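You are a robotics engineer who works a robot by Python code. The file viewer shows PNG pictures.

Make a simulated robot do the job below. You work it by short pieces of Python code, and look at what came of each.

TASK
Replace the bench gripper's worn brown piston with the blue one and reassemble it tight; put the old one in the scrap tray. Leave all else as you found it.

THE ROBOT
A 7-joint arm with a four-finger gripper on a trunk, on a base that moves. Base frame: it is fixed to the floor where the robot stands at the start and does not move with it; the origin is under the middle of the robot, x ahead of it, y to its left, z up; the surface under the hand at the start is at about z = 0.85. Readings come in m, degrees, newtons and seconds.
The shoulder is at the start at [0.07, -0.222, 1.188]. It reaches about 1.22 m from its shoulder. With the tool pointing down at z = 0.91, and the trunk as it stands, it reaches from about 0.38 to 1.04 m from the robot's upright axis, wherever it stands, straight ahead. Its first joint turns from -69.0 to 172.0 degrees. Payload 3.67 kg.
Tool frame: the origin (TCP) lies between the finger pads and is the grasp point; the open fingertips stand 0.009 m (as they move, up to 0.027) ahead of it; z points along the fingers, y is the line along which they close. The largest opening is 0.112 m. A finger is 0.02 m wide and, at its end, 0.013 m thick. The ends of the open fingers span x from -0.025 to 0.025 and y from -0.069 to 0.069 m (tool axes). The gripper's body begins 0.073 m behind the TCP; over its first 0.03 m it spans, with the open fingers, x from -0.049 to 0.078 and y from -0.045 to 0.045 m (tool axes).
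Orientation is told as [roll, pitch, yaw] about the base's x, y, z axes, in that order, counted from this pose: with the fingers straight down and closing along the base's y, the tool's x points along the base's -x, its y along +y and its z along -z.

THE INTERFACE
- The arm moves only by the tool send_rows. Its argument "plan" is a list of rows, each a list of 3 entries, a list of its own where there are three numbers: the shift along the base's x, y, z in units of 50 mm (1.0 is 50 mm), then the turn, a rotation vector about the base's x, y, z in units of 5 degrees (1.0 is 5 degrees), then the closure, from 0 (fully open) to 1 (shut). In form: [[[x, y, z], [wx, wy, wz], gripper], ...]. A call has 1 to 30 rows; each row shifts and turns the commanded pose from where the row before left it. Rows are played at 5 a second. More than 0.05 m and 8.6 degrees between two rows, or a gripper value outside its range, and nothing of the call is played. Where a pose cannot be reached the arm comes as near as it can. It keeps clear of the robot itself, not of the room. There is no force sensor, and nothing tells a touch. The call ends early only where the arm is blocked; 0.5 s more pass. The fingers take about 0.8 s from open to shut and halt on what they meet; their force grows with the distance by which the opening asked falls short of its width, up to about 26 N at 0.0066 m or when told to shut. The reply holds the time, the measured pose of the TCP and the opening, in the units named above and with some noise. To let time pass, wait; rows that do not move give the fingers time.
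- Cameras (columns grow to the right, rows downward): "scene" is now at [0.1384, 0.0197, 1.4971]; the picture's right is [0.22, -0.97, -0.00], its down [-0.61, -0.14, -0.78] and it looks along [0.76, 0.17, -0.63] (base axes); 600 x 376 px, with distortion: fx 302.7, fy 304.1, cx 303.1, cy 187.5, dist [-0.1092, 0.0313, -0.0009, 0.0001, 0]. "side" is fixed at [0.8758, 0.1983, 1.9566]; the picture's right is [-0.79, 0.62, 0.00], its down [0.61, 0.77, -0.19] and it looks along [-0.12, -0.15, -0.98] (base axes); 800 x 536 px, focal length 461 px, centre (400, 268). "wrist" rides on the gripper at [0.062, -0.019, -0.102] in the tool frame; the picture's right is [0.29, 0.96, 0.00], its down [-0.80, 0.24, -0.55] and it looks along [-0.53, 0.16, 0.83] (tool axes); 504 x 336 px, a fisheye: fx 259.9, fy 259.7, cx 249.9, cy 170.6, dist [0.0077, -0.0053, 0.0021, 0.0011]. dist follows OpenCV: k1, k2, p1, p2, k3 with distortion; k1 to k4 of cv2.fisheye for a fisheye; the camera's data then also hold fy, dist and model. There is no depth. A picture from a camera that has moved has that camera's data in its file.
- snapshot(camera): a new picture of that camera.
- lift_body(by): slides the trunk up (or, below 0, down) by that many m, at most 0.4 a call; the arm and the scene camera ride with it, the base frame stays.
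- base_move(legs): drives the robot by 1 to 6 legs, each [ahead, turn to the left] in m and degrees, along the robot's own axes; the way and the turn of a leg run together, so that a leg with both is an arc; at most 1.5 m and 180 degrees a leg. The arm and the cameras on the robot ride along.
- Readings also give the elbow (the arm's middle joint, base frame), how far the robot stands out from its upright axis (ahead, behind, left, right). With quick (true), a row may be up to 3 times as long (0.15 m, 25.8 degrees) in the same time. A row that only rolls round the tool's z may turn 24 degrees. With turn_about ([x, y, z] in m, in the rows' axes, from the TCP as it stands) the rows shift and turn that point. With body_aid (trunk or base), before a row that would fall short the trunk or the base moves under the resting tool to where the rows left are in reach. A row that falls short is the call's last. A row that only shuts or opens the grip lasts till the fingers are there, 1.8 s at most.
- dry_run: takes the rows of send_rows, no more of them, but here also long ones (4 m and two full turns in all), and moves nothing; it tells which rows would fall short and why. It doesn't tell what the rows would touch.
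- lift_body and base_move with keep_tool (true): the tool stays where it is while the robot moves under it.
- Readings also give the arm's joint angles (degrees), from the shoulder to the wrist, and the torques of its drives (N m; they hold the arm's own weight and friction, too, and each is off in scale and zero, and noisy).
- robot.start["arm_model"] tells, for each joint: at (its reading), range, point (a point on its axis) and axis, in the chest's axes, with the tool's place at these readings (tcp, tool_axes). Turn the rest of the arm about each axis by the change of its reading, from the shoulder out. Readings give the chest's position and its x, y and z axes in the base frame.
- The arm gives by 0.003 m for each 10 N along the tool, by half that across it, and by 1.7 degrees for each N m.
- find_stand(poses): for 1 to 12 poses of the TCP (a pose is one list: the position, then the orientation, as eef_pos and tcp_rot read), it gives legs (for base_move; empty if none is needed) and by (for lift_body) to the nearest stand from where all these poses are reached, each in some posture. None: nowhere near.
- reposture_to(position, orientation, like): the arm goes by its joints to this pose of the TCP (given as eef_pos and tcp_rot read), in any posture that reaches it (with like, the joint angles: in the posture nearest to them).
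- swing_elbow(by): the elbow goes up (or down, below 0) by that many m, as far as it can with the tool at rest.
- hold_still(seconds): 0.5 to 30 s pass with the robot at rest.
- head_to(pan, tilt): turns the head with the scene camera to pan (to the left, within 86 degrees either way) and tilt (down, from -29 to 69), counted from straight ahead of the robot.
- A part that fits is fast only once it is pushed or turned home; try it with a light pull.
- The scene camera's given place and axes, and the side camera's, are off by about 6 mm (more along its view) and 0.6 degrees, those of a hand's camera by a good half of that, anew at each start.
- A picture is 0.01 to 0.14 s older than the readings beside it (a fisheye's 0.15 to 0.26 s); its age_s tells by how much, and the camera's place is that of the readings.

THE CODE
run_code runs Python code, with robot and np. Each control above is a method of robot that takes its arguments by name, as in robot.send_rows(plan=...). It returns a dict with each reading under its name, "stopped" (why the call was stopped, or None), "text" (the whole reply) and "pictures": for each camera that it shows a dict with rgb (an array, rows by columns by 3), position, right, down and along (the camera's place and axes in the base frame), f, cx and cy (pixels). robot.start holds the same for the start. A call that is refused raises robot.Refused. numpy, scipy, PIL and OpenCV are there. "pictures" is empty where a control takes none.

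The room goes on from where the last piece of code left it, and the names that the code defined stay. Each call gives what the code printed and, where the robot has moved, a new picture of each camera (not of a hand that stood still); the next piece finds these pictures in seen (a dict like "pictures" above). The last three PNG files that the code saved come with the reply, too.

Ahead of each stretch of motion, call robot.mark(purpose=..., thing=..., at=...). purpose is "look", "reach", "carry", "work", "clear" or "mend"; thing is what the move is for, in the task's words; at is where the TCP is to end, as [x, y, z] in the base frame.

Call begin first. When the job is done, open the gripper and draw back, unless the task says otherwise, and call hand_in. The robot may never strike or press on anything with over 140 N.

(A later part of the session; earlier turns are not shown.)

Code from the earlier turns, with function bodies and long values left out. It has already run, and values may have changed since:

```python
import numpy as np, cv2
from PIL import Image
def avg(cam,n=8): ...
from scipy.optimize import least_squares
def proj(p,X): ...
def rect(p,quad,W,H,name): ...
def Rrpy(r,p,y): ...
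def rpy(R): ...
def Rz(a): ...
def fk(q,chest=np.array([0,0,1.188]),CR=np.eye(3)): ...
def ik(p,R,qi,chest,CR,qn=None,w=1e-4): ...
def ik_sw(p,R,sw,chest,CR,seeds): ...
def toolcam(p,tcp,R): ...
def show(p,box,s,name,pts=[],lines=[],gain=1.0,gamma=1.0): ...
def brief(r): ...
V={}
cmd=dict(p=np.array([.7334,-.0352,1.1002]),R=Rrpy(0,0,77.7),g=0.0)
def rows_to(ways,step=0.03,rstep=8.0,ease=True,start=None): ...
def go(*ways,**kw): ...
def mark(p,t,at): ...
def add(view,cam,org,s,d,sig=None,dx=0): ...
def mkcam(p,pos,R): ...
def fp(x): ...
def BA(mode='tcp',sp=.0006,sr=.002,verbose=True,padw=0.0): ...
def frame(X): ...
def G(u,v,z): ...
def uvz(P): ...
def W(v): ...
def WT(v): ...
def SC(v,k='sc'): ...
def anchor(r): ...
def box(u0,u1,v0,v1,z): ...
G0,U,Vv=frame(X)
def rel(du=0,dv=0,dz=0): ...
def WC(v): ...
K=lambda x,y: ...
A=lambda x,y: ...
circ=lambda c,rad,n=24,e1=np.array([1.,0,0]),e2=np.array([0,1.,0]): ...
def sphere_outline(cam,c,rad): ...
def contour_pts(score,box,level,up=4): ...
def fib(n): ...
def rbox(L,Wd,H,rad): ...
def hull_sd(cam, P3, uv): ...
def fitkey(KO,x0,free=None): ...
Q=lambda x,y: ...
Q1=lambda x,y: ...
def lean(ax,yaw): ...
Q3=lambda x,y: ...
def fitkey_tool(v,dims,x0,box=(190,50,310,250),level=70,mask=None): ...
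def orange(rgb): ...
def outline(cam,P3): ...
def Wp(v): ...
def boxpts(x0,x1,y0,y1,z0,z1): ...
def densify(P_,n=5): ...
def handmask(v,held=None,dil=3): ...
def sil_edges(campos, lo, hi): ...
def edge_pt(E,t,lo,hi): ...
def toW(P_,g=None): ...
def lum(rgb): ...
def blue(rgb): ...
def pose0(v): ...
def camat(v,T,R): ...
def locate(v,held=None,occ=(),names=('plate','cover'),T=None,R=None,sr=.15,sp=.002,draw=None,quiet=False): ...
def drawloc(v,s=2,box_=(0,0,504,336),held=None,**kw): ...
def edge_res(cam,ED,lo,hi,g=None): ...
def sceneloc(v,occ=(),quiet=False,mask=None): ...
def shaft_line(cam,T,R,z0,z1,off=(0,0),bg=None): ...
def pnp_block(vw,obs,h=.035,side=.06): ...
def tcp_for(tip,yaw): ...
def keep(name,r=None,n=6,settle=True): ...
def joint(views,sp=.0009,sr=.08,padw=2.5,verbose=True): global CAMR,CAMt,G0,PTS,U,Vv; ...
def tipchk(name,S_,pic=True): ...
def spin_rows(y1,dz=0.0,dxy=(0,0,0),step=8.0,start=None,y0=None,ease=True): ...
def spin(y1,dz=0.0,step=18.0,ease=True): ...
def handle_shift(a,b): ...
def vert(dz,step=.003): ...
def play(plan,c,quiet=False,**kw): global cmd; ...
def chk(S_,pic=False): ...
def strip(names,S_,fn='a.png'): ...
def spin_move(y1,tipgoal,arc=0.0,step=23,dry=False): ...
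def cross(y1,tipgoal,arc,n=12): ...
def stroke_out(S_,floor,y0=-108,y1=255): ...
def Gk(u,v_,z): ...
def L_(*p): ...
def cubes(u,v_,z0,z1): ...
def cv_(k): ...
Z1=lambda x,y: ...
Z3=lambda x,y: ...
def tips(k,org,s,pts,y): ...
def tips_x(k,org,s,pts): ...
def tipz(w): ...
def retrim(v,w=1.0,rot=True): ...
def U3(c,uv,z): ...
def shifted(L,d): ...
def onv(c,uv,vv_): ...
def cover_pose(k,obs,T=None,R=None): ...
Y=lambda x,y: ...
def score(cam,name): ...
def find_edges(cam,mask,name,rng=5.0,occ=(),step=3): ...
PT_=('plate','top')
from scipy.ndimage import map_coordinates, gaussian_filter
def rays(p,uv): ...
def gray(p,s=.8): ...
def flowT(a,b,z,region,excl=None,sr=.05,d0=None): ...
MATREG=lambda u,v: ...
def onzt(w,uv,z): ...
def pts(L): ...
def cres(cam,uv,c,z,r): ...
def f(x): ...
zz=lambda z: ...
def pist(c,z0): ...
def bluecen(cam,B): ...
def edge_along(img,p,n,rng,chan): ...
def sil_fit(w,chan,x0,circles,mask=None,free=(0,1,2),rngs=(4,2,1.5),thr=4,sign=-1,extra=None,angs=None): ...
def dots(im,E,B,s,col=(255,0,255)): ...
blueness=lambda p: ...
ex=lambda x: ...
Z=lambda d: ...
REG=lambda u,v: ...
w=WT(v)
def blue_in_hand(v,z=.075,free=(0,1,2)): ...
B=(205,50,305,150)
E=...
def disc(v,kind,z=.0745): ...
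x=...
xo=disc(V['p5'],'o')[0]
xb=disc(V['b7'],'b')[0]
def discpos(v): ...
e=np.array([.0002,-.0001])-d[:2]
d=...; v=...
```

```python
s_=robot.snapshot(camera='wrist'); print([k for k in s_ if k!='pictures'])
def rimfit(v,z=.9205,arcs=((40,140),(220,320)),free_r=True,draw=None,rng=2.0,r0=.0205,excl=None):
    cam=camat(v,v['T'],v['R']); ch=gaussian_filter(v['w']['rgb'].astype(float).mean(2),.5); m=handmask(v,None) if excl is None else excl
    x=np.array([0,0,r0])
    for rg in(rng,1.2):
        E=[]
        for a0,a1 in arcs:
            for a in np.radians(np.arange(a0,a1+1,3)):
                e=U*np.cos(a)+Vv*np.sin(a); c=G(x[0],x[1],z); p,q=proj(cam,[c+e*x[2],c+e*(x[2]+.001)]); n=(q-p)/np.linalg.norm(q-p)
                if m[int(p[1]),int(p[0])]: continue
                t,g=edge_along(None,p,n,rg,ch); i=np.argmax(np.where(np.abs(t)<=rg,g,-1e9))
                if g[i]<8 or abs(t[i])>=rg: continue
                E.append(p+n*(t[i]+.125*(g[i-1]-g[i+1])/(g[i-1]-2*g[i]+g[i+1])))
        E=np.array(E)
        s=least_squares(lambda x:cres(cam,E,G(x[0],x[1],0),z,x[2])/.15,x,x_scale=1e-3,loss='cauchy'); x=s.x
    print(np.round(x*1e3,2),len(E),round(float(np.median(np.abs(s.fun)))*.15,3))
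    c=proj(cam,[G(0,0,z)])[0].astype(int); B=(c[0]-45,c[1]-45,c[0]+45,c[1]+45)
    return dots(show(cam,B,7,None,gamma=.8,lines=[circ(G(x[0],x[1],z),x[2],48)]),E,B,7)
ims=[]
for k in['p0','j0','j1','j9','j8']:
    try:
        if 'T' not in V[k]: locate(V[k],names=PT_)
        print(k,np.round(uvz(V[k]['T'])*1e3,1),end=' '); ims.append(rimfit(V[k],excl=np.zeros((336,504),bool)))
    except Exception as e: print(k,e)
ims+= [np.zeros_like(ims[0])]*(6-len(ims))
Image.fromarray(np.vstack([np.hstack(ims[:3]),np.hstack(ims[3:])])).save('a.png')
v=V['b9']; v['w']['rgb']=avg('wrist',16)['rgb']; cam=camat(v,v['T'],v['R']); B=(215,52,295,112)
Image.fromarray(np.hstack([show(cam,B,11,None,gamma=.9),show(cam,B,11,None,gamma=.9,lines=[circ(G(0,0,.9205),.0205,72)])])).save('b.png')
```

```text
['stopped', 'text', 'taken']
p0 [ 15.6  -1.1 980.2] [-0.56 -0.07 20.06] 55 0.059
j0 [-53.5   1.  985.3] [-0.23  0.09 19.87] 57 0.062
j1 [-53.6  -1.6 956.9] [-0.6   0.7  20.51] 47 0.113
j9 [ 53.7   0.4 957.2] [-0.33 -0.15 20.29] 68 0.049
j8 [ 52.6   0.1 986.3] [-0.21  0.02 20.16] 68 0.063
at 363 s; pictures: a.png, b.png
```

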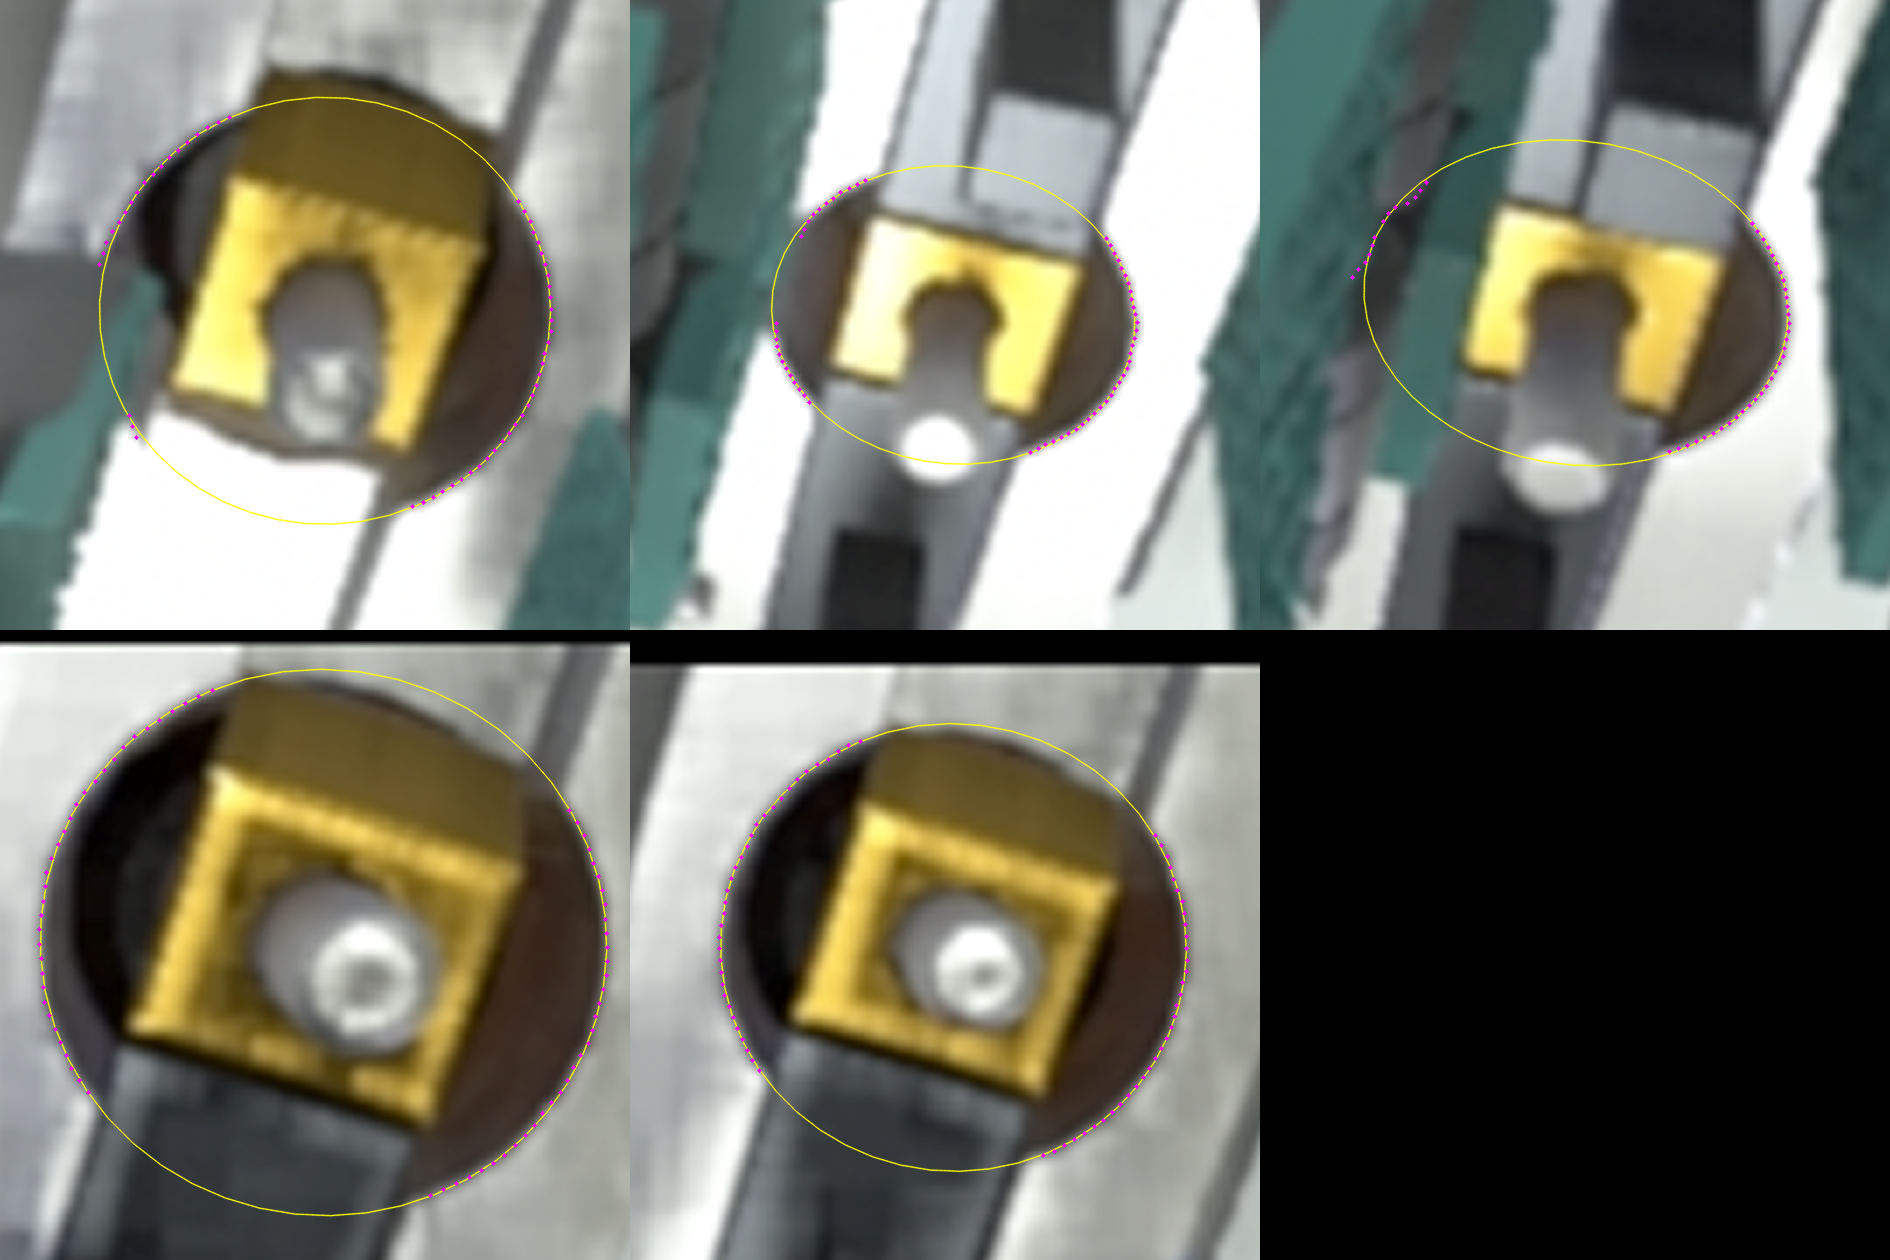

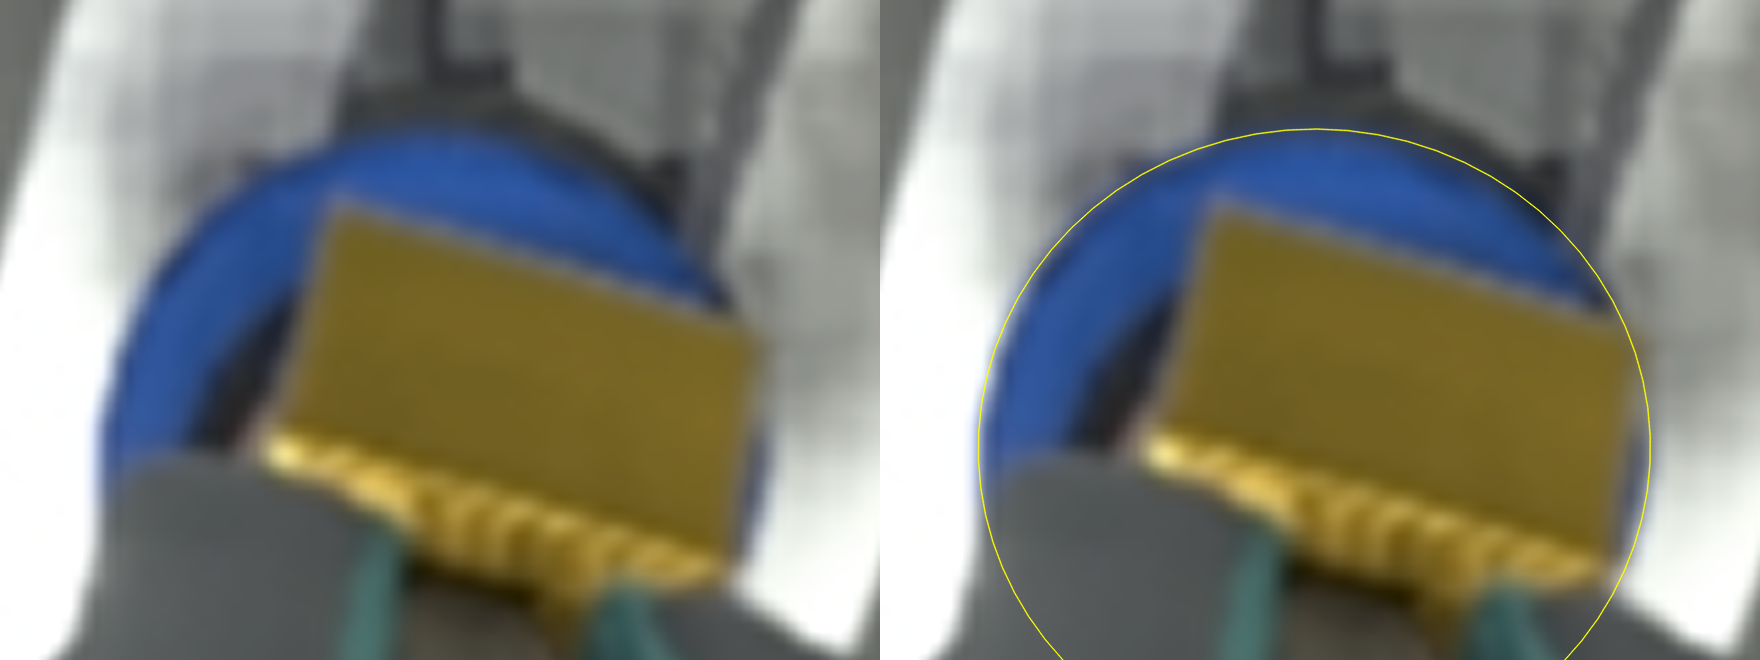

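```python
r=go((rel(-.0006,-.0007,0),None,None,.0005),ease=False); v=keep('b10'); d=discpos(v); print(v['r']['joint torques'],'cmd disc z',cmd['p'][2]-.0748)
show(v['w'],(205,40,305,150),8,'a.png',gamma=.7)
```

```text
t 363.3 rows 2 cmd [0.743  0.0466 0.9907] [ 0.   0.  78.2] err mm [1.6 2.9 3.7] deg [-0.1 -0.2  0.1] open 0.0098 q [140  14  18 127 -57 -27  -2] tq [33.13, 1.43, 4.87, 0.17, -0.25, -0.63, 0.07] chest z 1.2678
disc [ -0.02   0.15 918.83] inhand [14.85 -0.41 74.5 ] rpy [-0.32  0.05 78.38] tq [33.75, 0.48, 6.77, 1.06]
[33.75, 0.48, 6.77, 1.06, -0.26, -0.89, 0.25] cmd disc z 0.9159
at 364 s; pictures: scene, wrist, side, a.png
```

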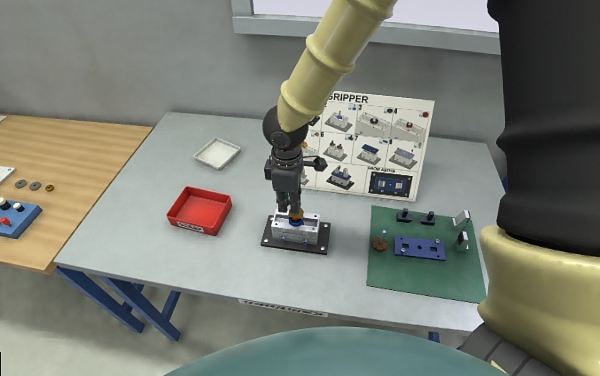

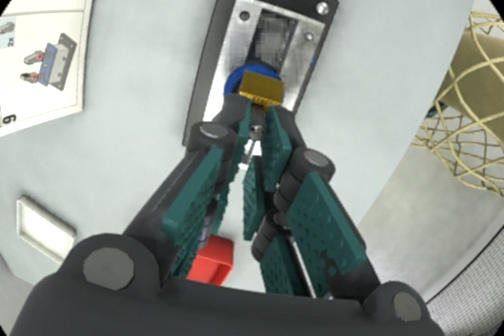

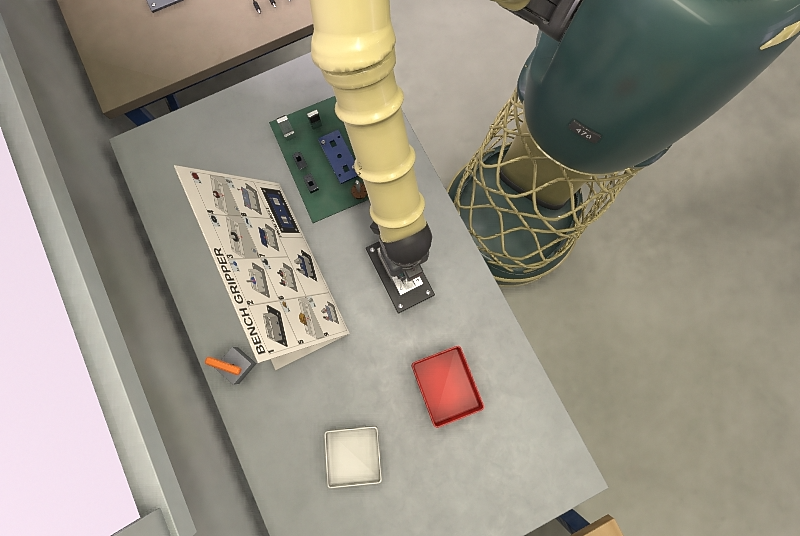

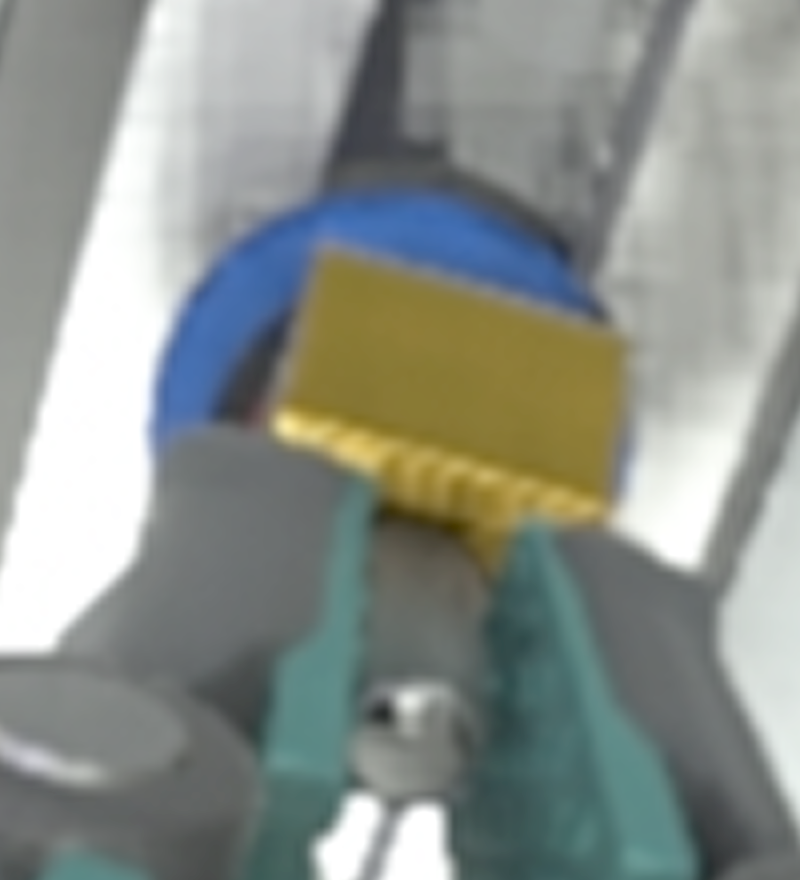

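```python
c0=V['b9']['cmd']['p']+np.array([0,0,.0012])
ways=[(c0+.0010*(U*np.cos(a)+Vv*np.sin(a)),None,None) for a in np.radians([170,110,50,-10,-70])]+[(c0,None,None)]
r=go(*ways,ease=False); v=keep('b11'); d=discpos(v); print(v['r']['joint torques'],'cmd disc z',cmd['p'][2]-.0748)
show(v['w'],(205,40,305,150),8,'a.png',gamma=.7)
```

```text
t 365.3 rows 6 cmd [0.7438 0.047  0.9919] [ 0.   0.  78.2] err mm [1.  2.3 2.6] deg [-0.  -0.1 -0. ] open 0.0098 q [140  15  18 127 -56 -27  -3] tq [33.75, 1.0, 5.21, -0.73, -0.21, -0.86, -0.03] chest z 1.2678
disc [  0.05   0.15 918.91] inhand [14.67 -0.29 74.5 ] rpy [-0.19 -0.04 78.38] tq [33.38, 0.34, 5.0, -0.63]
[33.38, 0.34, 5.0, -0.63, -0.14, -0.86, -0.12] cmd disc z 0.9171
at 366 s; pictures: scene, wrist, side, a.png
```

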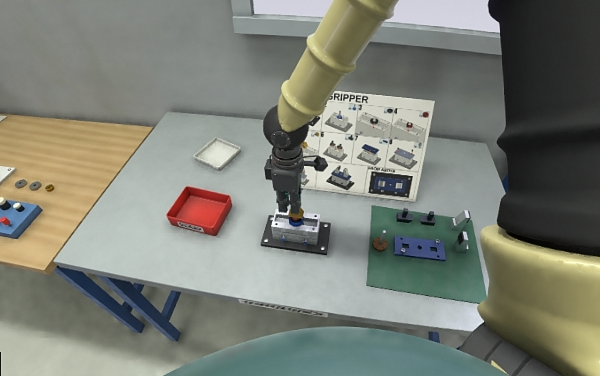

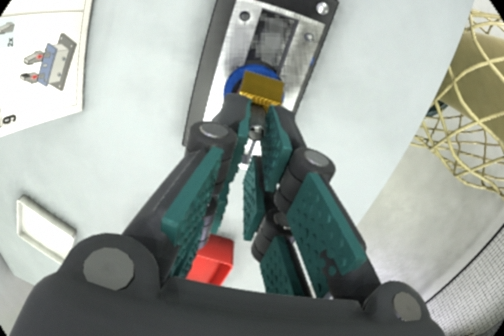

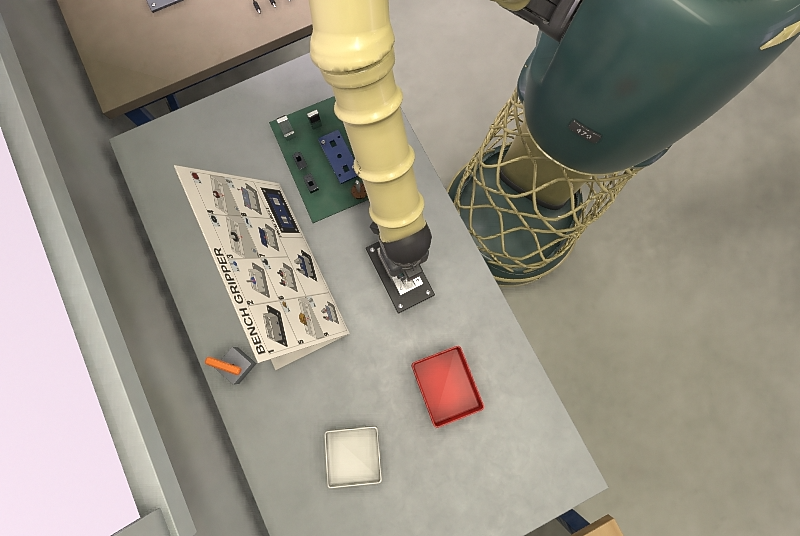

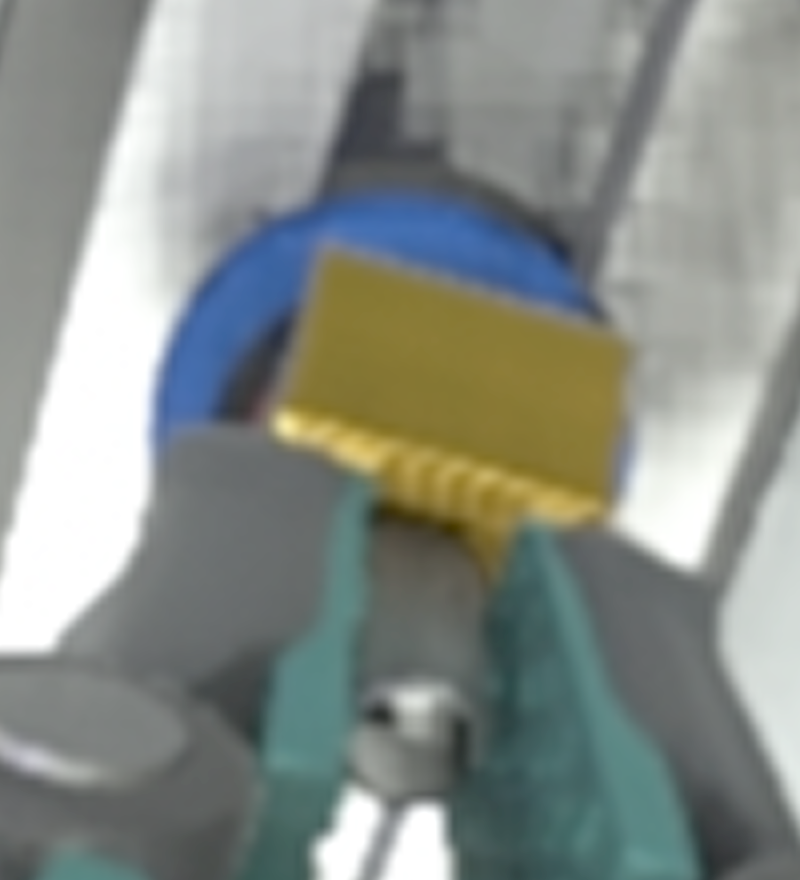

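```python
ims=[]
for k in['s0','s1','s4']:
    w=WT(V[k]); I=w['rgb'].astype(float); m=(I[...,2]-I[...,0]>70); m[:130]=False; m[:,:180]=False; m[:,300:]=False; ys,xs=np.nonzero(m); c=(int(xs.mean()),int(ys.mean()))
    B=(c[0]-35,c[1]-35,c[0]+35,c[1]+35); print(k,B); ims.append(show(w,B,9,None,gamma=.6))
Image.fromarray(np.hstack(ims)).save('a.png')
ims=[show(V[k]['w'],(338,115,428,205),10,None,gamma=.55) for k in['w7','w8']]
Image.fromarray(np.hstack(ims)).save('b.png')
# manual step 2 in stored wrist views
print([k for k in V if k.startswith('k')][:6])
```

```text
s0 (187, 166, 257, 236)
s1 (185, 176, 255, 246)
s4 (194, 129, 264, 199)
['k1', 'k2', 'k3', 'k_grip', 'k_up', 'ks0']
at 366 s; pictures: a.png, b.png
```

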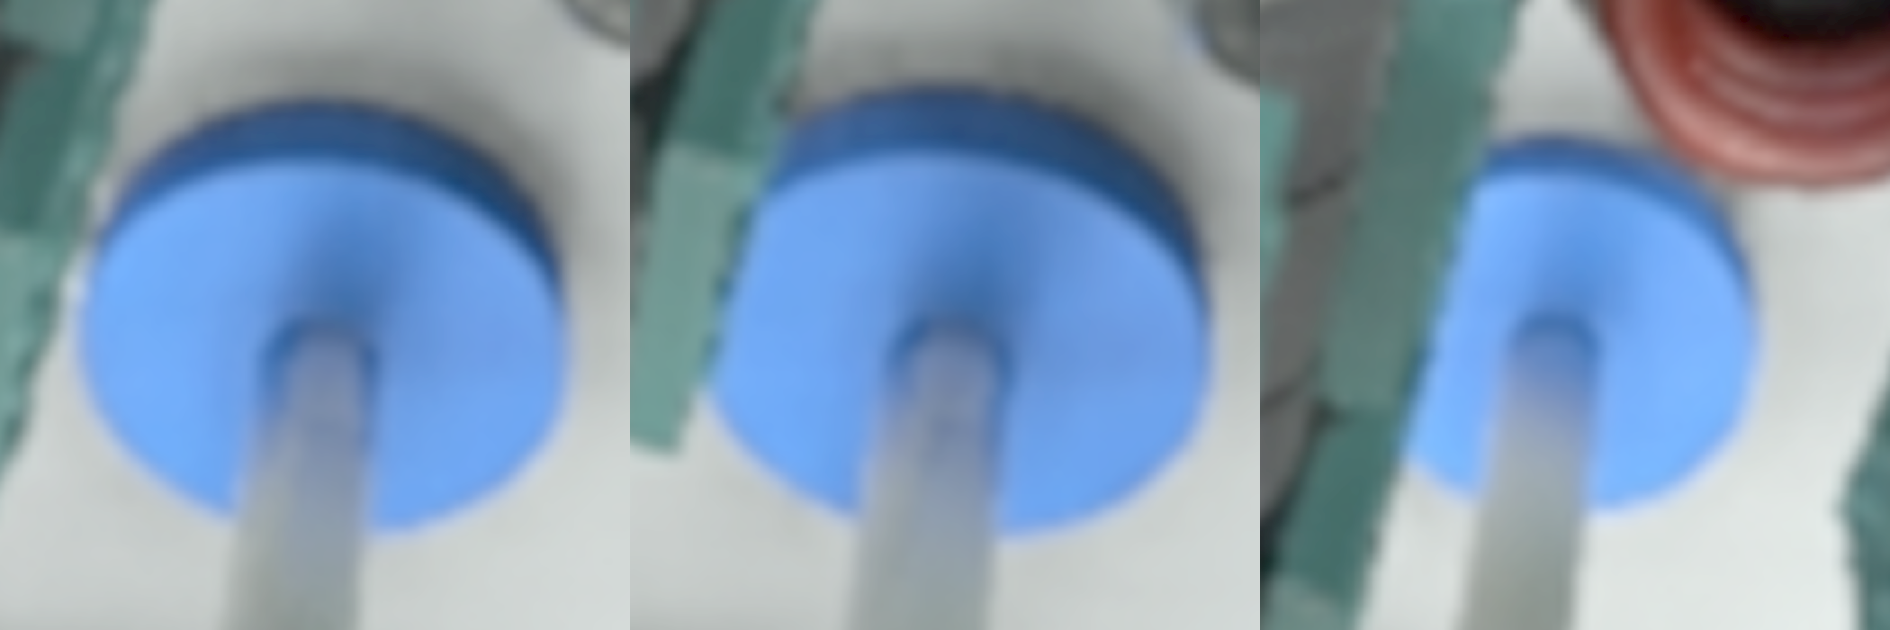

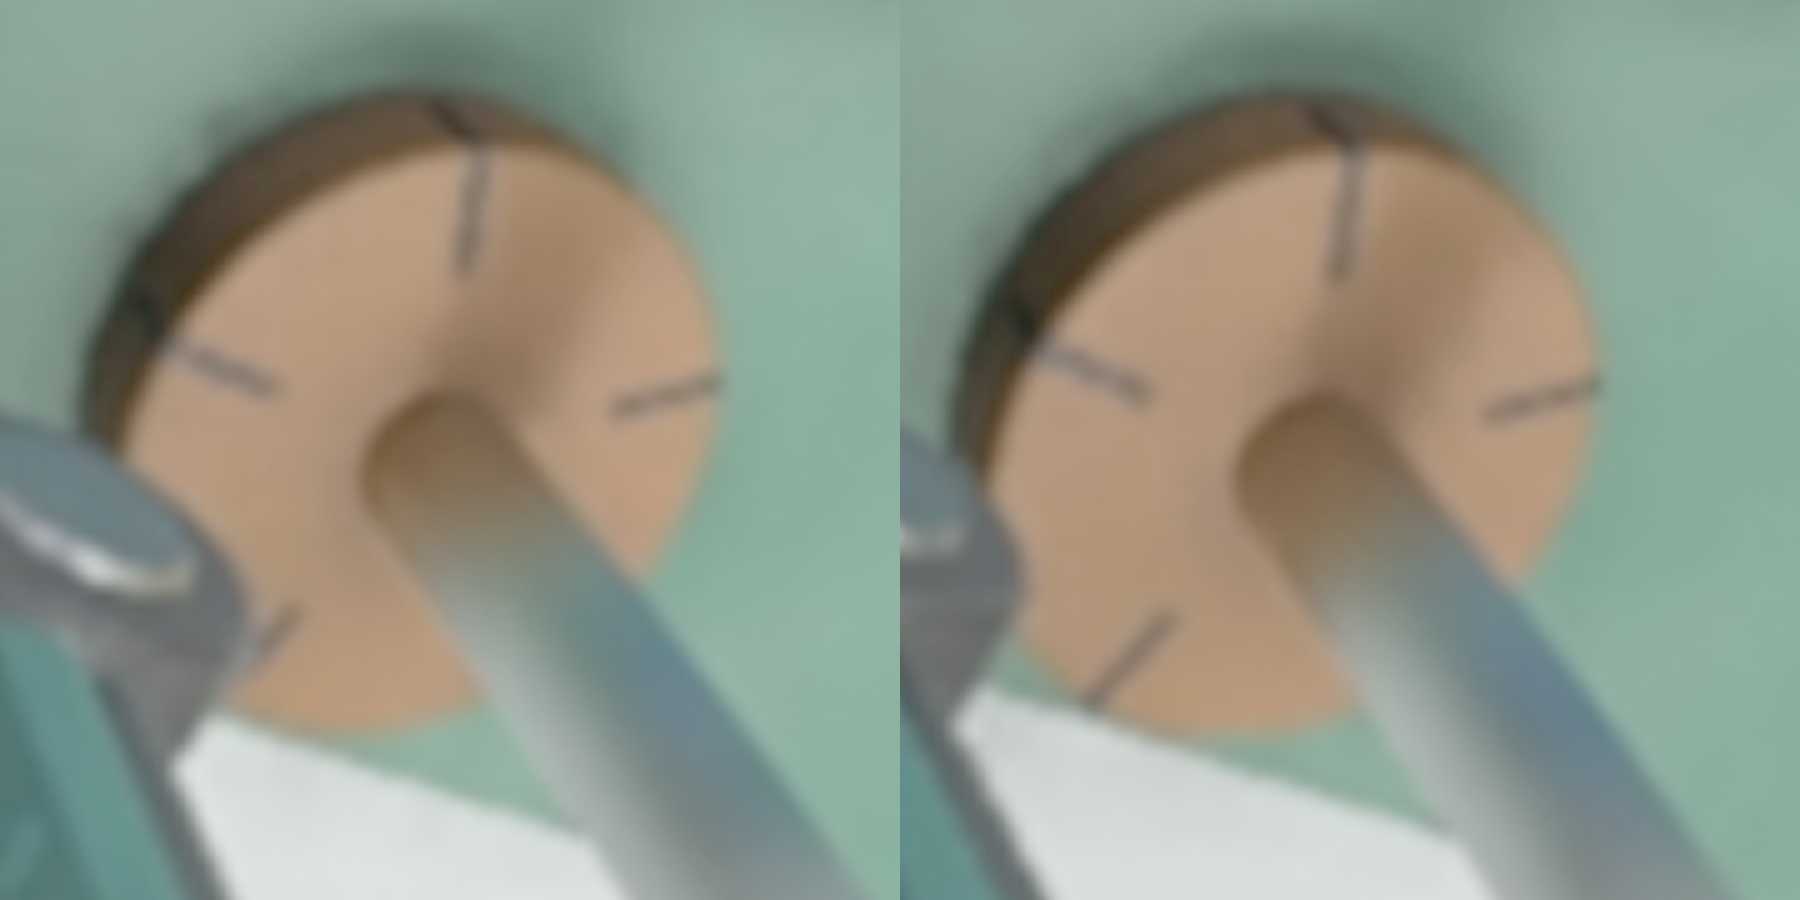

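```python
r=go((rel(0,-.0005,.0008),None,None),(rel(0,-.0017,.0008),None,None,.0004),ease=False); v=keep('b12'); d=discpos(v); print(v['r']['joint torques'],'cmd disc z',cmd['p'][2]-.0748)
show(v['w'],(205,40,305,150),8,'a.png',gamma=.7)
```

```text
t 366.9 rows 4 cmd [0.7421 0.0474 0.9927] [ 0.   0.  78.2] err mm [ 1.9 -0.3  1.5] deg [-0.  -0.1 -0. ] open 0.0098 q [140  14  18 127 -56 -27  -3] tq [37.53, 0.44, 4.86, -1.23, -0.32, -0.5, -0.02] chest z 1.2697
disc [  0.44  -0.99 917.94] inhand [14.65 -0.5  74.5 ] rpy [-0.12 -0.06 78.36] tq [36.61, -0.33, 7.05, -1.69]
[36.61, -0.33, 7.05, -1.69, -0.13, -0.6, -0.08] cmd disc z 0.9179
at 367 s; pictures: scene, wrist, side, a.png
```

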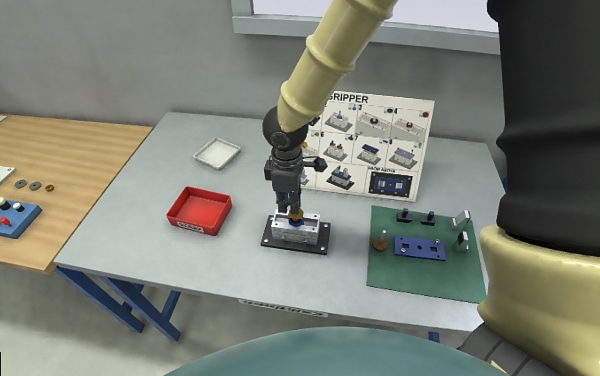

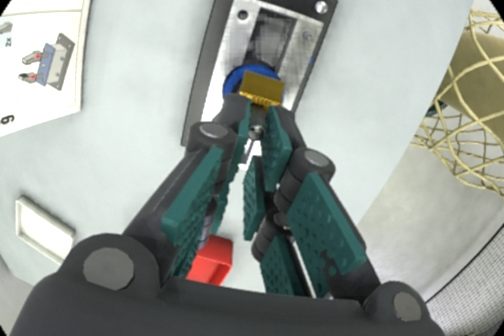

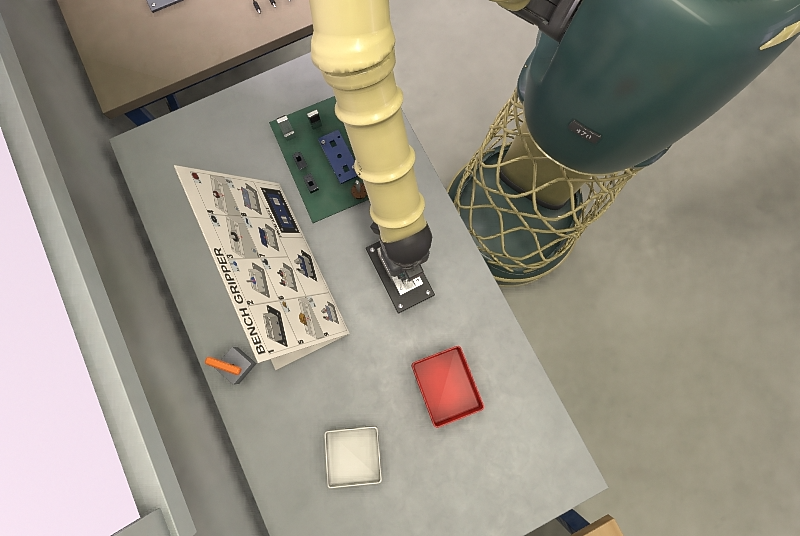

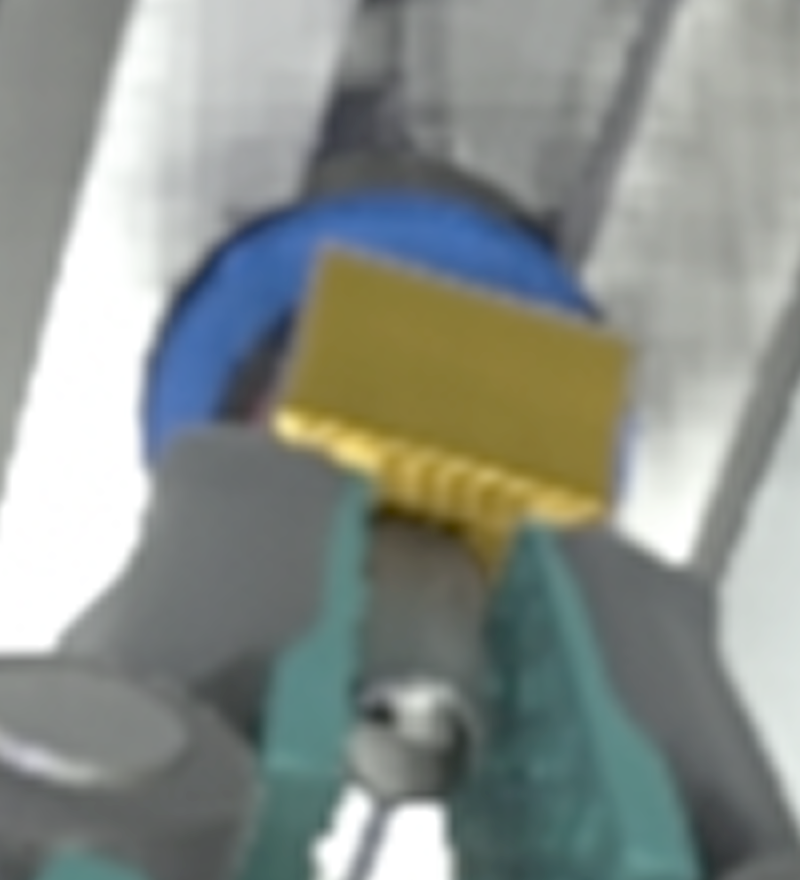

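```python
r=go((rel(0,.0002,-.002),None,None,.002),(rel(0,.0005,-.009),None,None,.0035),ease=False); v=keep('b13'); d=discpos(v); print(v['r']['joint torques'],'cmd disc z',cmd['p'][2]-.0748)
if d[2]-(cmd['p'][2]-.0748)<.001:
    r=go((rel(0,0,-.010),None,None,.0035),ease=False); v=keep('b14'); locate(v,names=PT_); print(v['r']['joint torques'],uvz(cmd['p']))
show(v['w'],(205,40,305,150),8,'a.png',gamma=.7)
```

```text
t 368.9 rows 5 cmd [0.7426 0.0472 0.9837] [ 0.   0.  78.2] err mm [1.3 1.5 0.6] deg [ 0.  0. -0.] open 0.0098 q [139  14  17 127 -57 -26  -2] tq [36.43, 2.46, 6.88, -0.51, -0.33, -0.51, 0.0] chest z 1.2698
disc [  0.76  -1.33 909.19] inhand [14.52  0.77 74.5 ] rpy [-0.03 -0.02 78.33] tq [37.09, 1.2, 7.52, -0.57]
[37.09, 1.2, 7.52, -0.57, -0.59, -0.62, -0.12] cmd disc z 0.9089
t 370.2 rows 3 cmd [0.7426 0.0472 0.9737] [ 0.   0.  78.2] err mm [0.4 0.3 0.6] deg [ 0.  0. -0.] open 0.0098 q [138  13  17 127 -58 -25  -2] tq [36.46, 0.54, 6.98, -1.51, -0.46, -0.67, -0.15] chest z 1.2698
located uvz [ 14.13  -1.1  973.76] rpy [-0.09 -0.08 78.3 ] d(read) [-0.1 -0.6 -1.4] sd [0.1  0.16 0.2 ] n {'plate': 71, 'top': 75} med 0.09
[37.38, 2.34, 5.74, 0.81, -0.35, -0.75, 0.02] [ 0.0144 -0.0017  0.9737]
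at 371 s; pictures: scene, wrist, side, a.png
```

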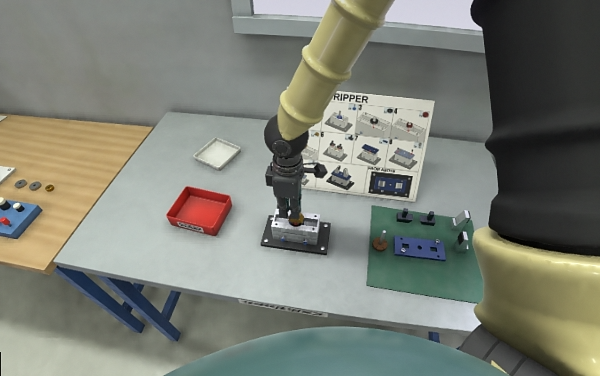

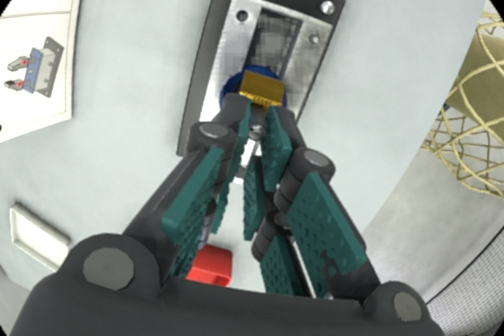

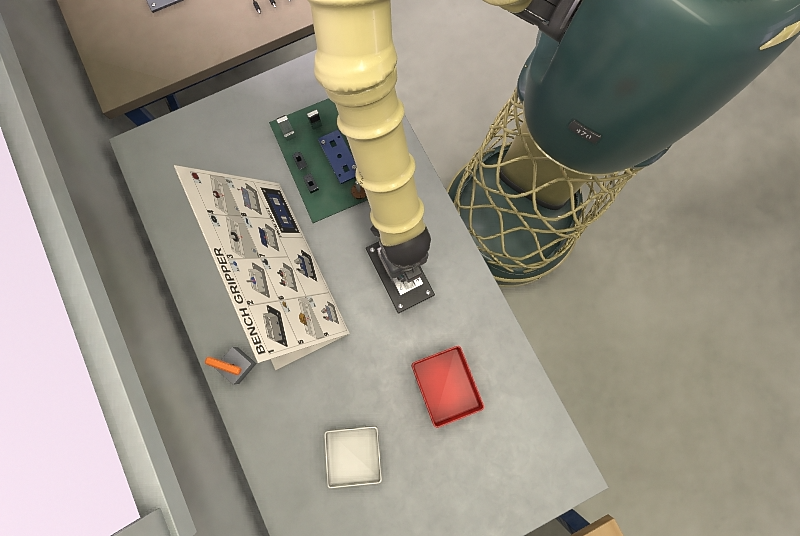

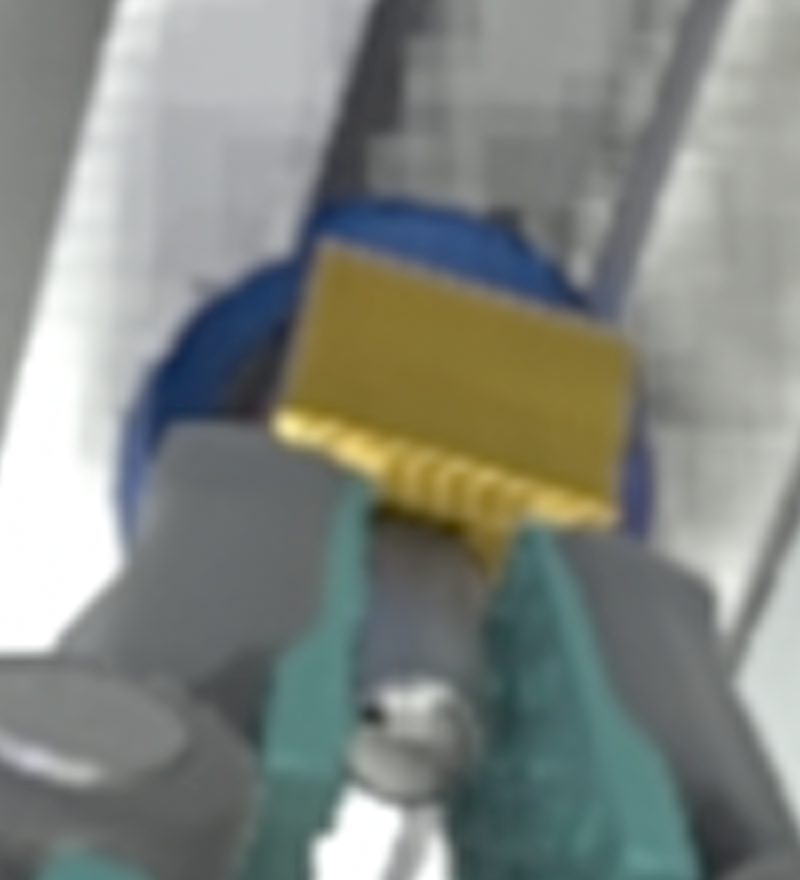

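```python
r=go((rel(.0006,.0011,-.0055),None,None,.003),ease=False); v=keep('b15'); locate(v,names=PT_)
e=np.array([.0148,.0001])-uvz(v['T'])[:2]; print(e)
assert np.linalg.norm(e)<.001
r=go((rel(e[0]*.6,e[1]*.6,-.0008),None,None,.002),(rel(e[0]*.6,e[1]*.6,-.0055),None,None,.0024),ease=False); v=keep('b16'); locate(v,names=PT_); print(v['r']['joint torques'],uvz(cmd['p']))
B=(205,50,305,150)
Image.fromarray(np.hstack([show(V[k]['w'],B,6,None,gamma=.7) for k in('b15','b16','p3')])).save('a.png')
```

```text
t 371.5 rows 2 cmd [0.7438 0.0476 0.9682] [ 0.   0.  78.2] err mm [1.4 1.8 1.2] deg [ 0.  0. -0.] open 0.0098 q [137  13  16 126 -58 -24  -1] tq [37.93, 1.78, 7.28, -0.84, -0.34, -0.56, -0.13] chest z 1.2698
located uvz [ 15.23  -0.41 968.33] rpy [-0.13 -0.09 78.33] d(read) [-0.4 -1.5 -1. ] sd [0.09 0.15 0.21] n {'plate': 50, 'top': 77} med 0.06
[-0.0004  0.0005]
t 373.1 rows 3 cmd [0.7441 0.0473 0.9627] [ 0.   0.  78.2] err mm [1.3 1.8 1.1] deg [-0.2 -0.1  0.1] open 0.0098 q [137  12  16 126 -58 -24  -1] tq [38.31, 2.77, 6.31, -0.02, -0.4, -0.44, -0.06] chest z 1.2698
located uvz [ 15.39  -0.27 964.06] rpy [-0.08 -0.02 78.36] d(read) [-1.1 -0.6  0.1] sd [0.1  0.14 0.22] n {'plate': 46, 'top': 73} med 0.07
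[38.06, -0.19, 6.07, -0.69, -0.46, -0.51, -0.13] [ 0.0147 -0.0003  0.9627]
at 374 s; pictures: scene, wrist, side, a.png
```

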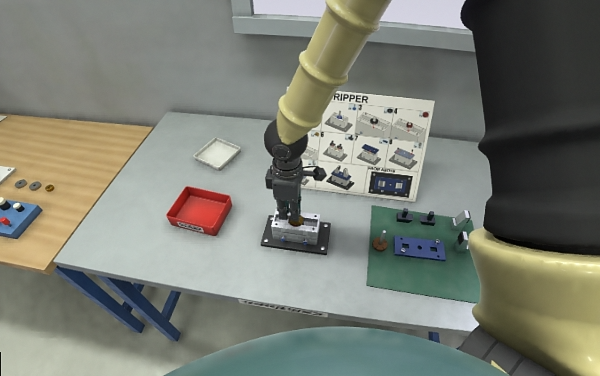

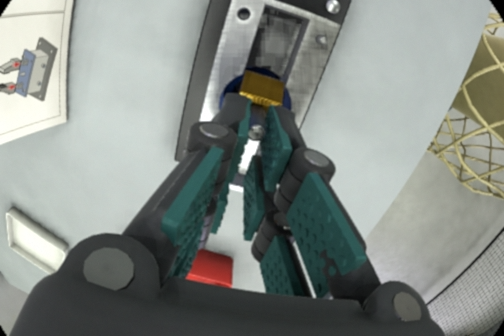

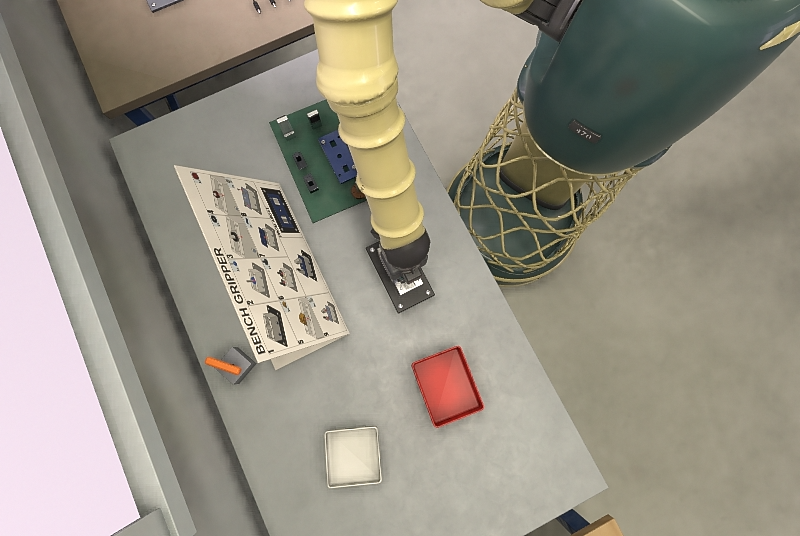

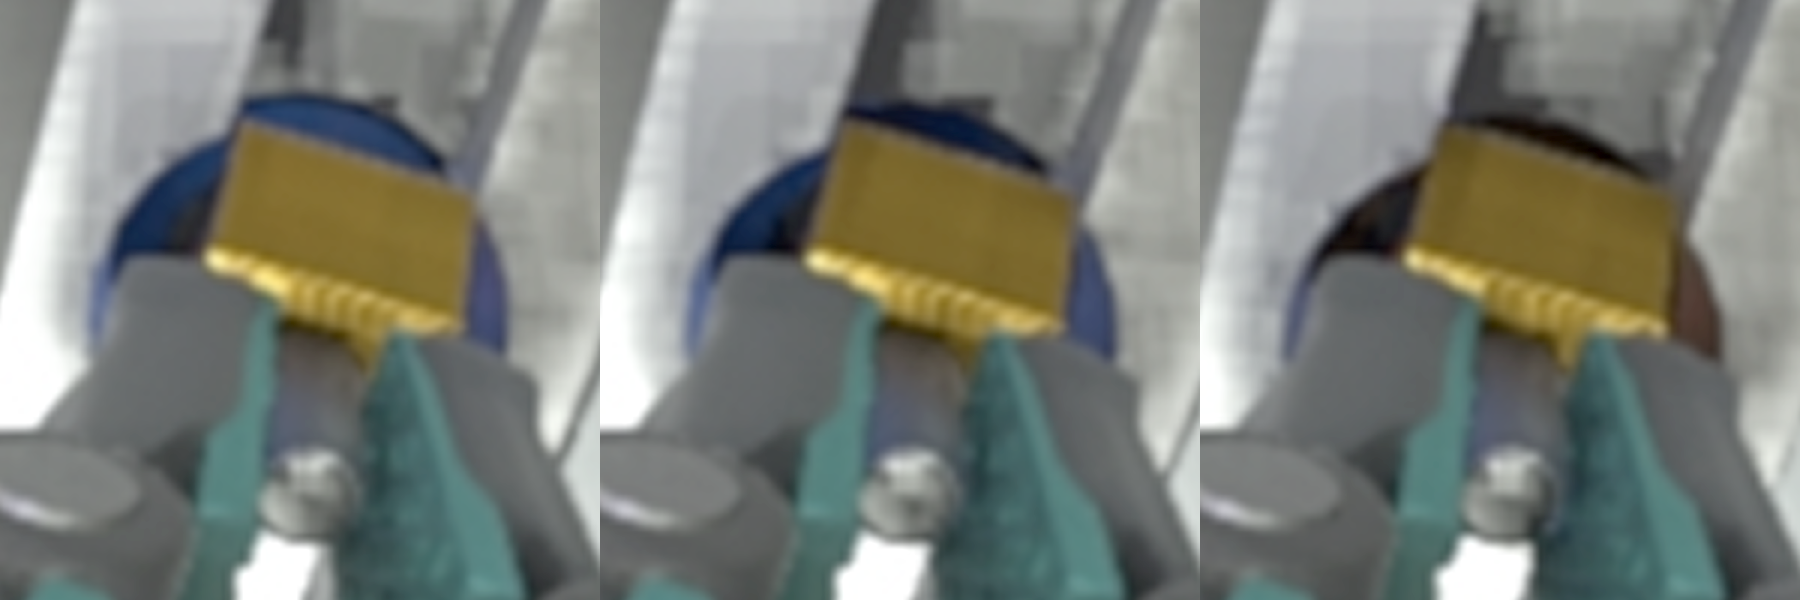

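```python
r=go((rel(-.0003,0,-.0045),None,None,.0023),ease=False); v=keep('b17'); locate(v,names=PT_); print(v['r']['joint torques'],uvz(cmd['p']))
Image.fromarray(np.hstack([show(V[k]['w'],B,6,None,gamma=.7) for k in('b16','b17','p3')])).save('a.png')
```

```text
t 374.2 rows 2 cmd [0.744  0.047  0.9582] [ 0.   0.  78.2] err mm [1.6 2.2 1.2] deg [-0.2  0.1  0.1] open 0.0098 q [136  12  16 126 -58 -23  -1] tq [37.46, 1.3, 6.31, -1.44, -0.38, -0.62, -0.11] chest z 1.2698
located uvz [ 15.08   0.19 958.94] rpy [-0.02  0.01 78.29] d(read) [ 0.1 -0.3 -0.8] sd [0.11 0.13 0.43] n {'plate': 46, 'top': 51} med 0.05
[38.85, 2.28, 7.74, -0.53, -0.3, -0.68, -0.14] [ 0.0144 -0.0003  0.9582]
at 375 s; pictures: scene, wrist, side, a.png
```

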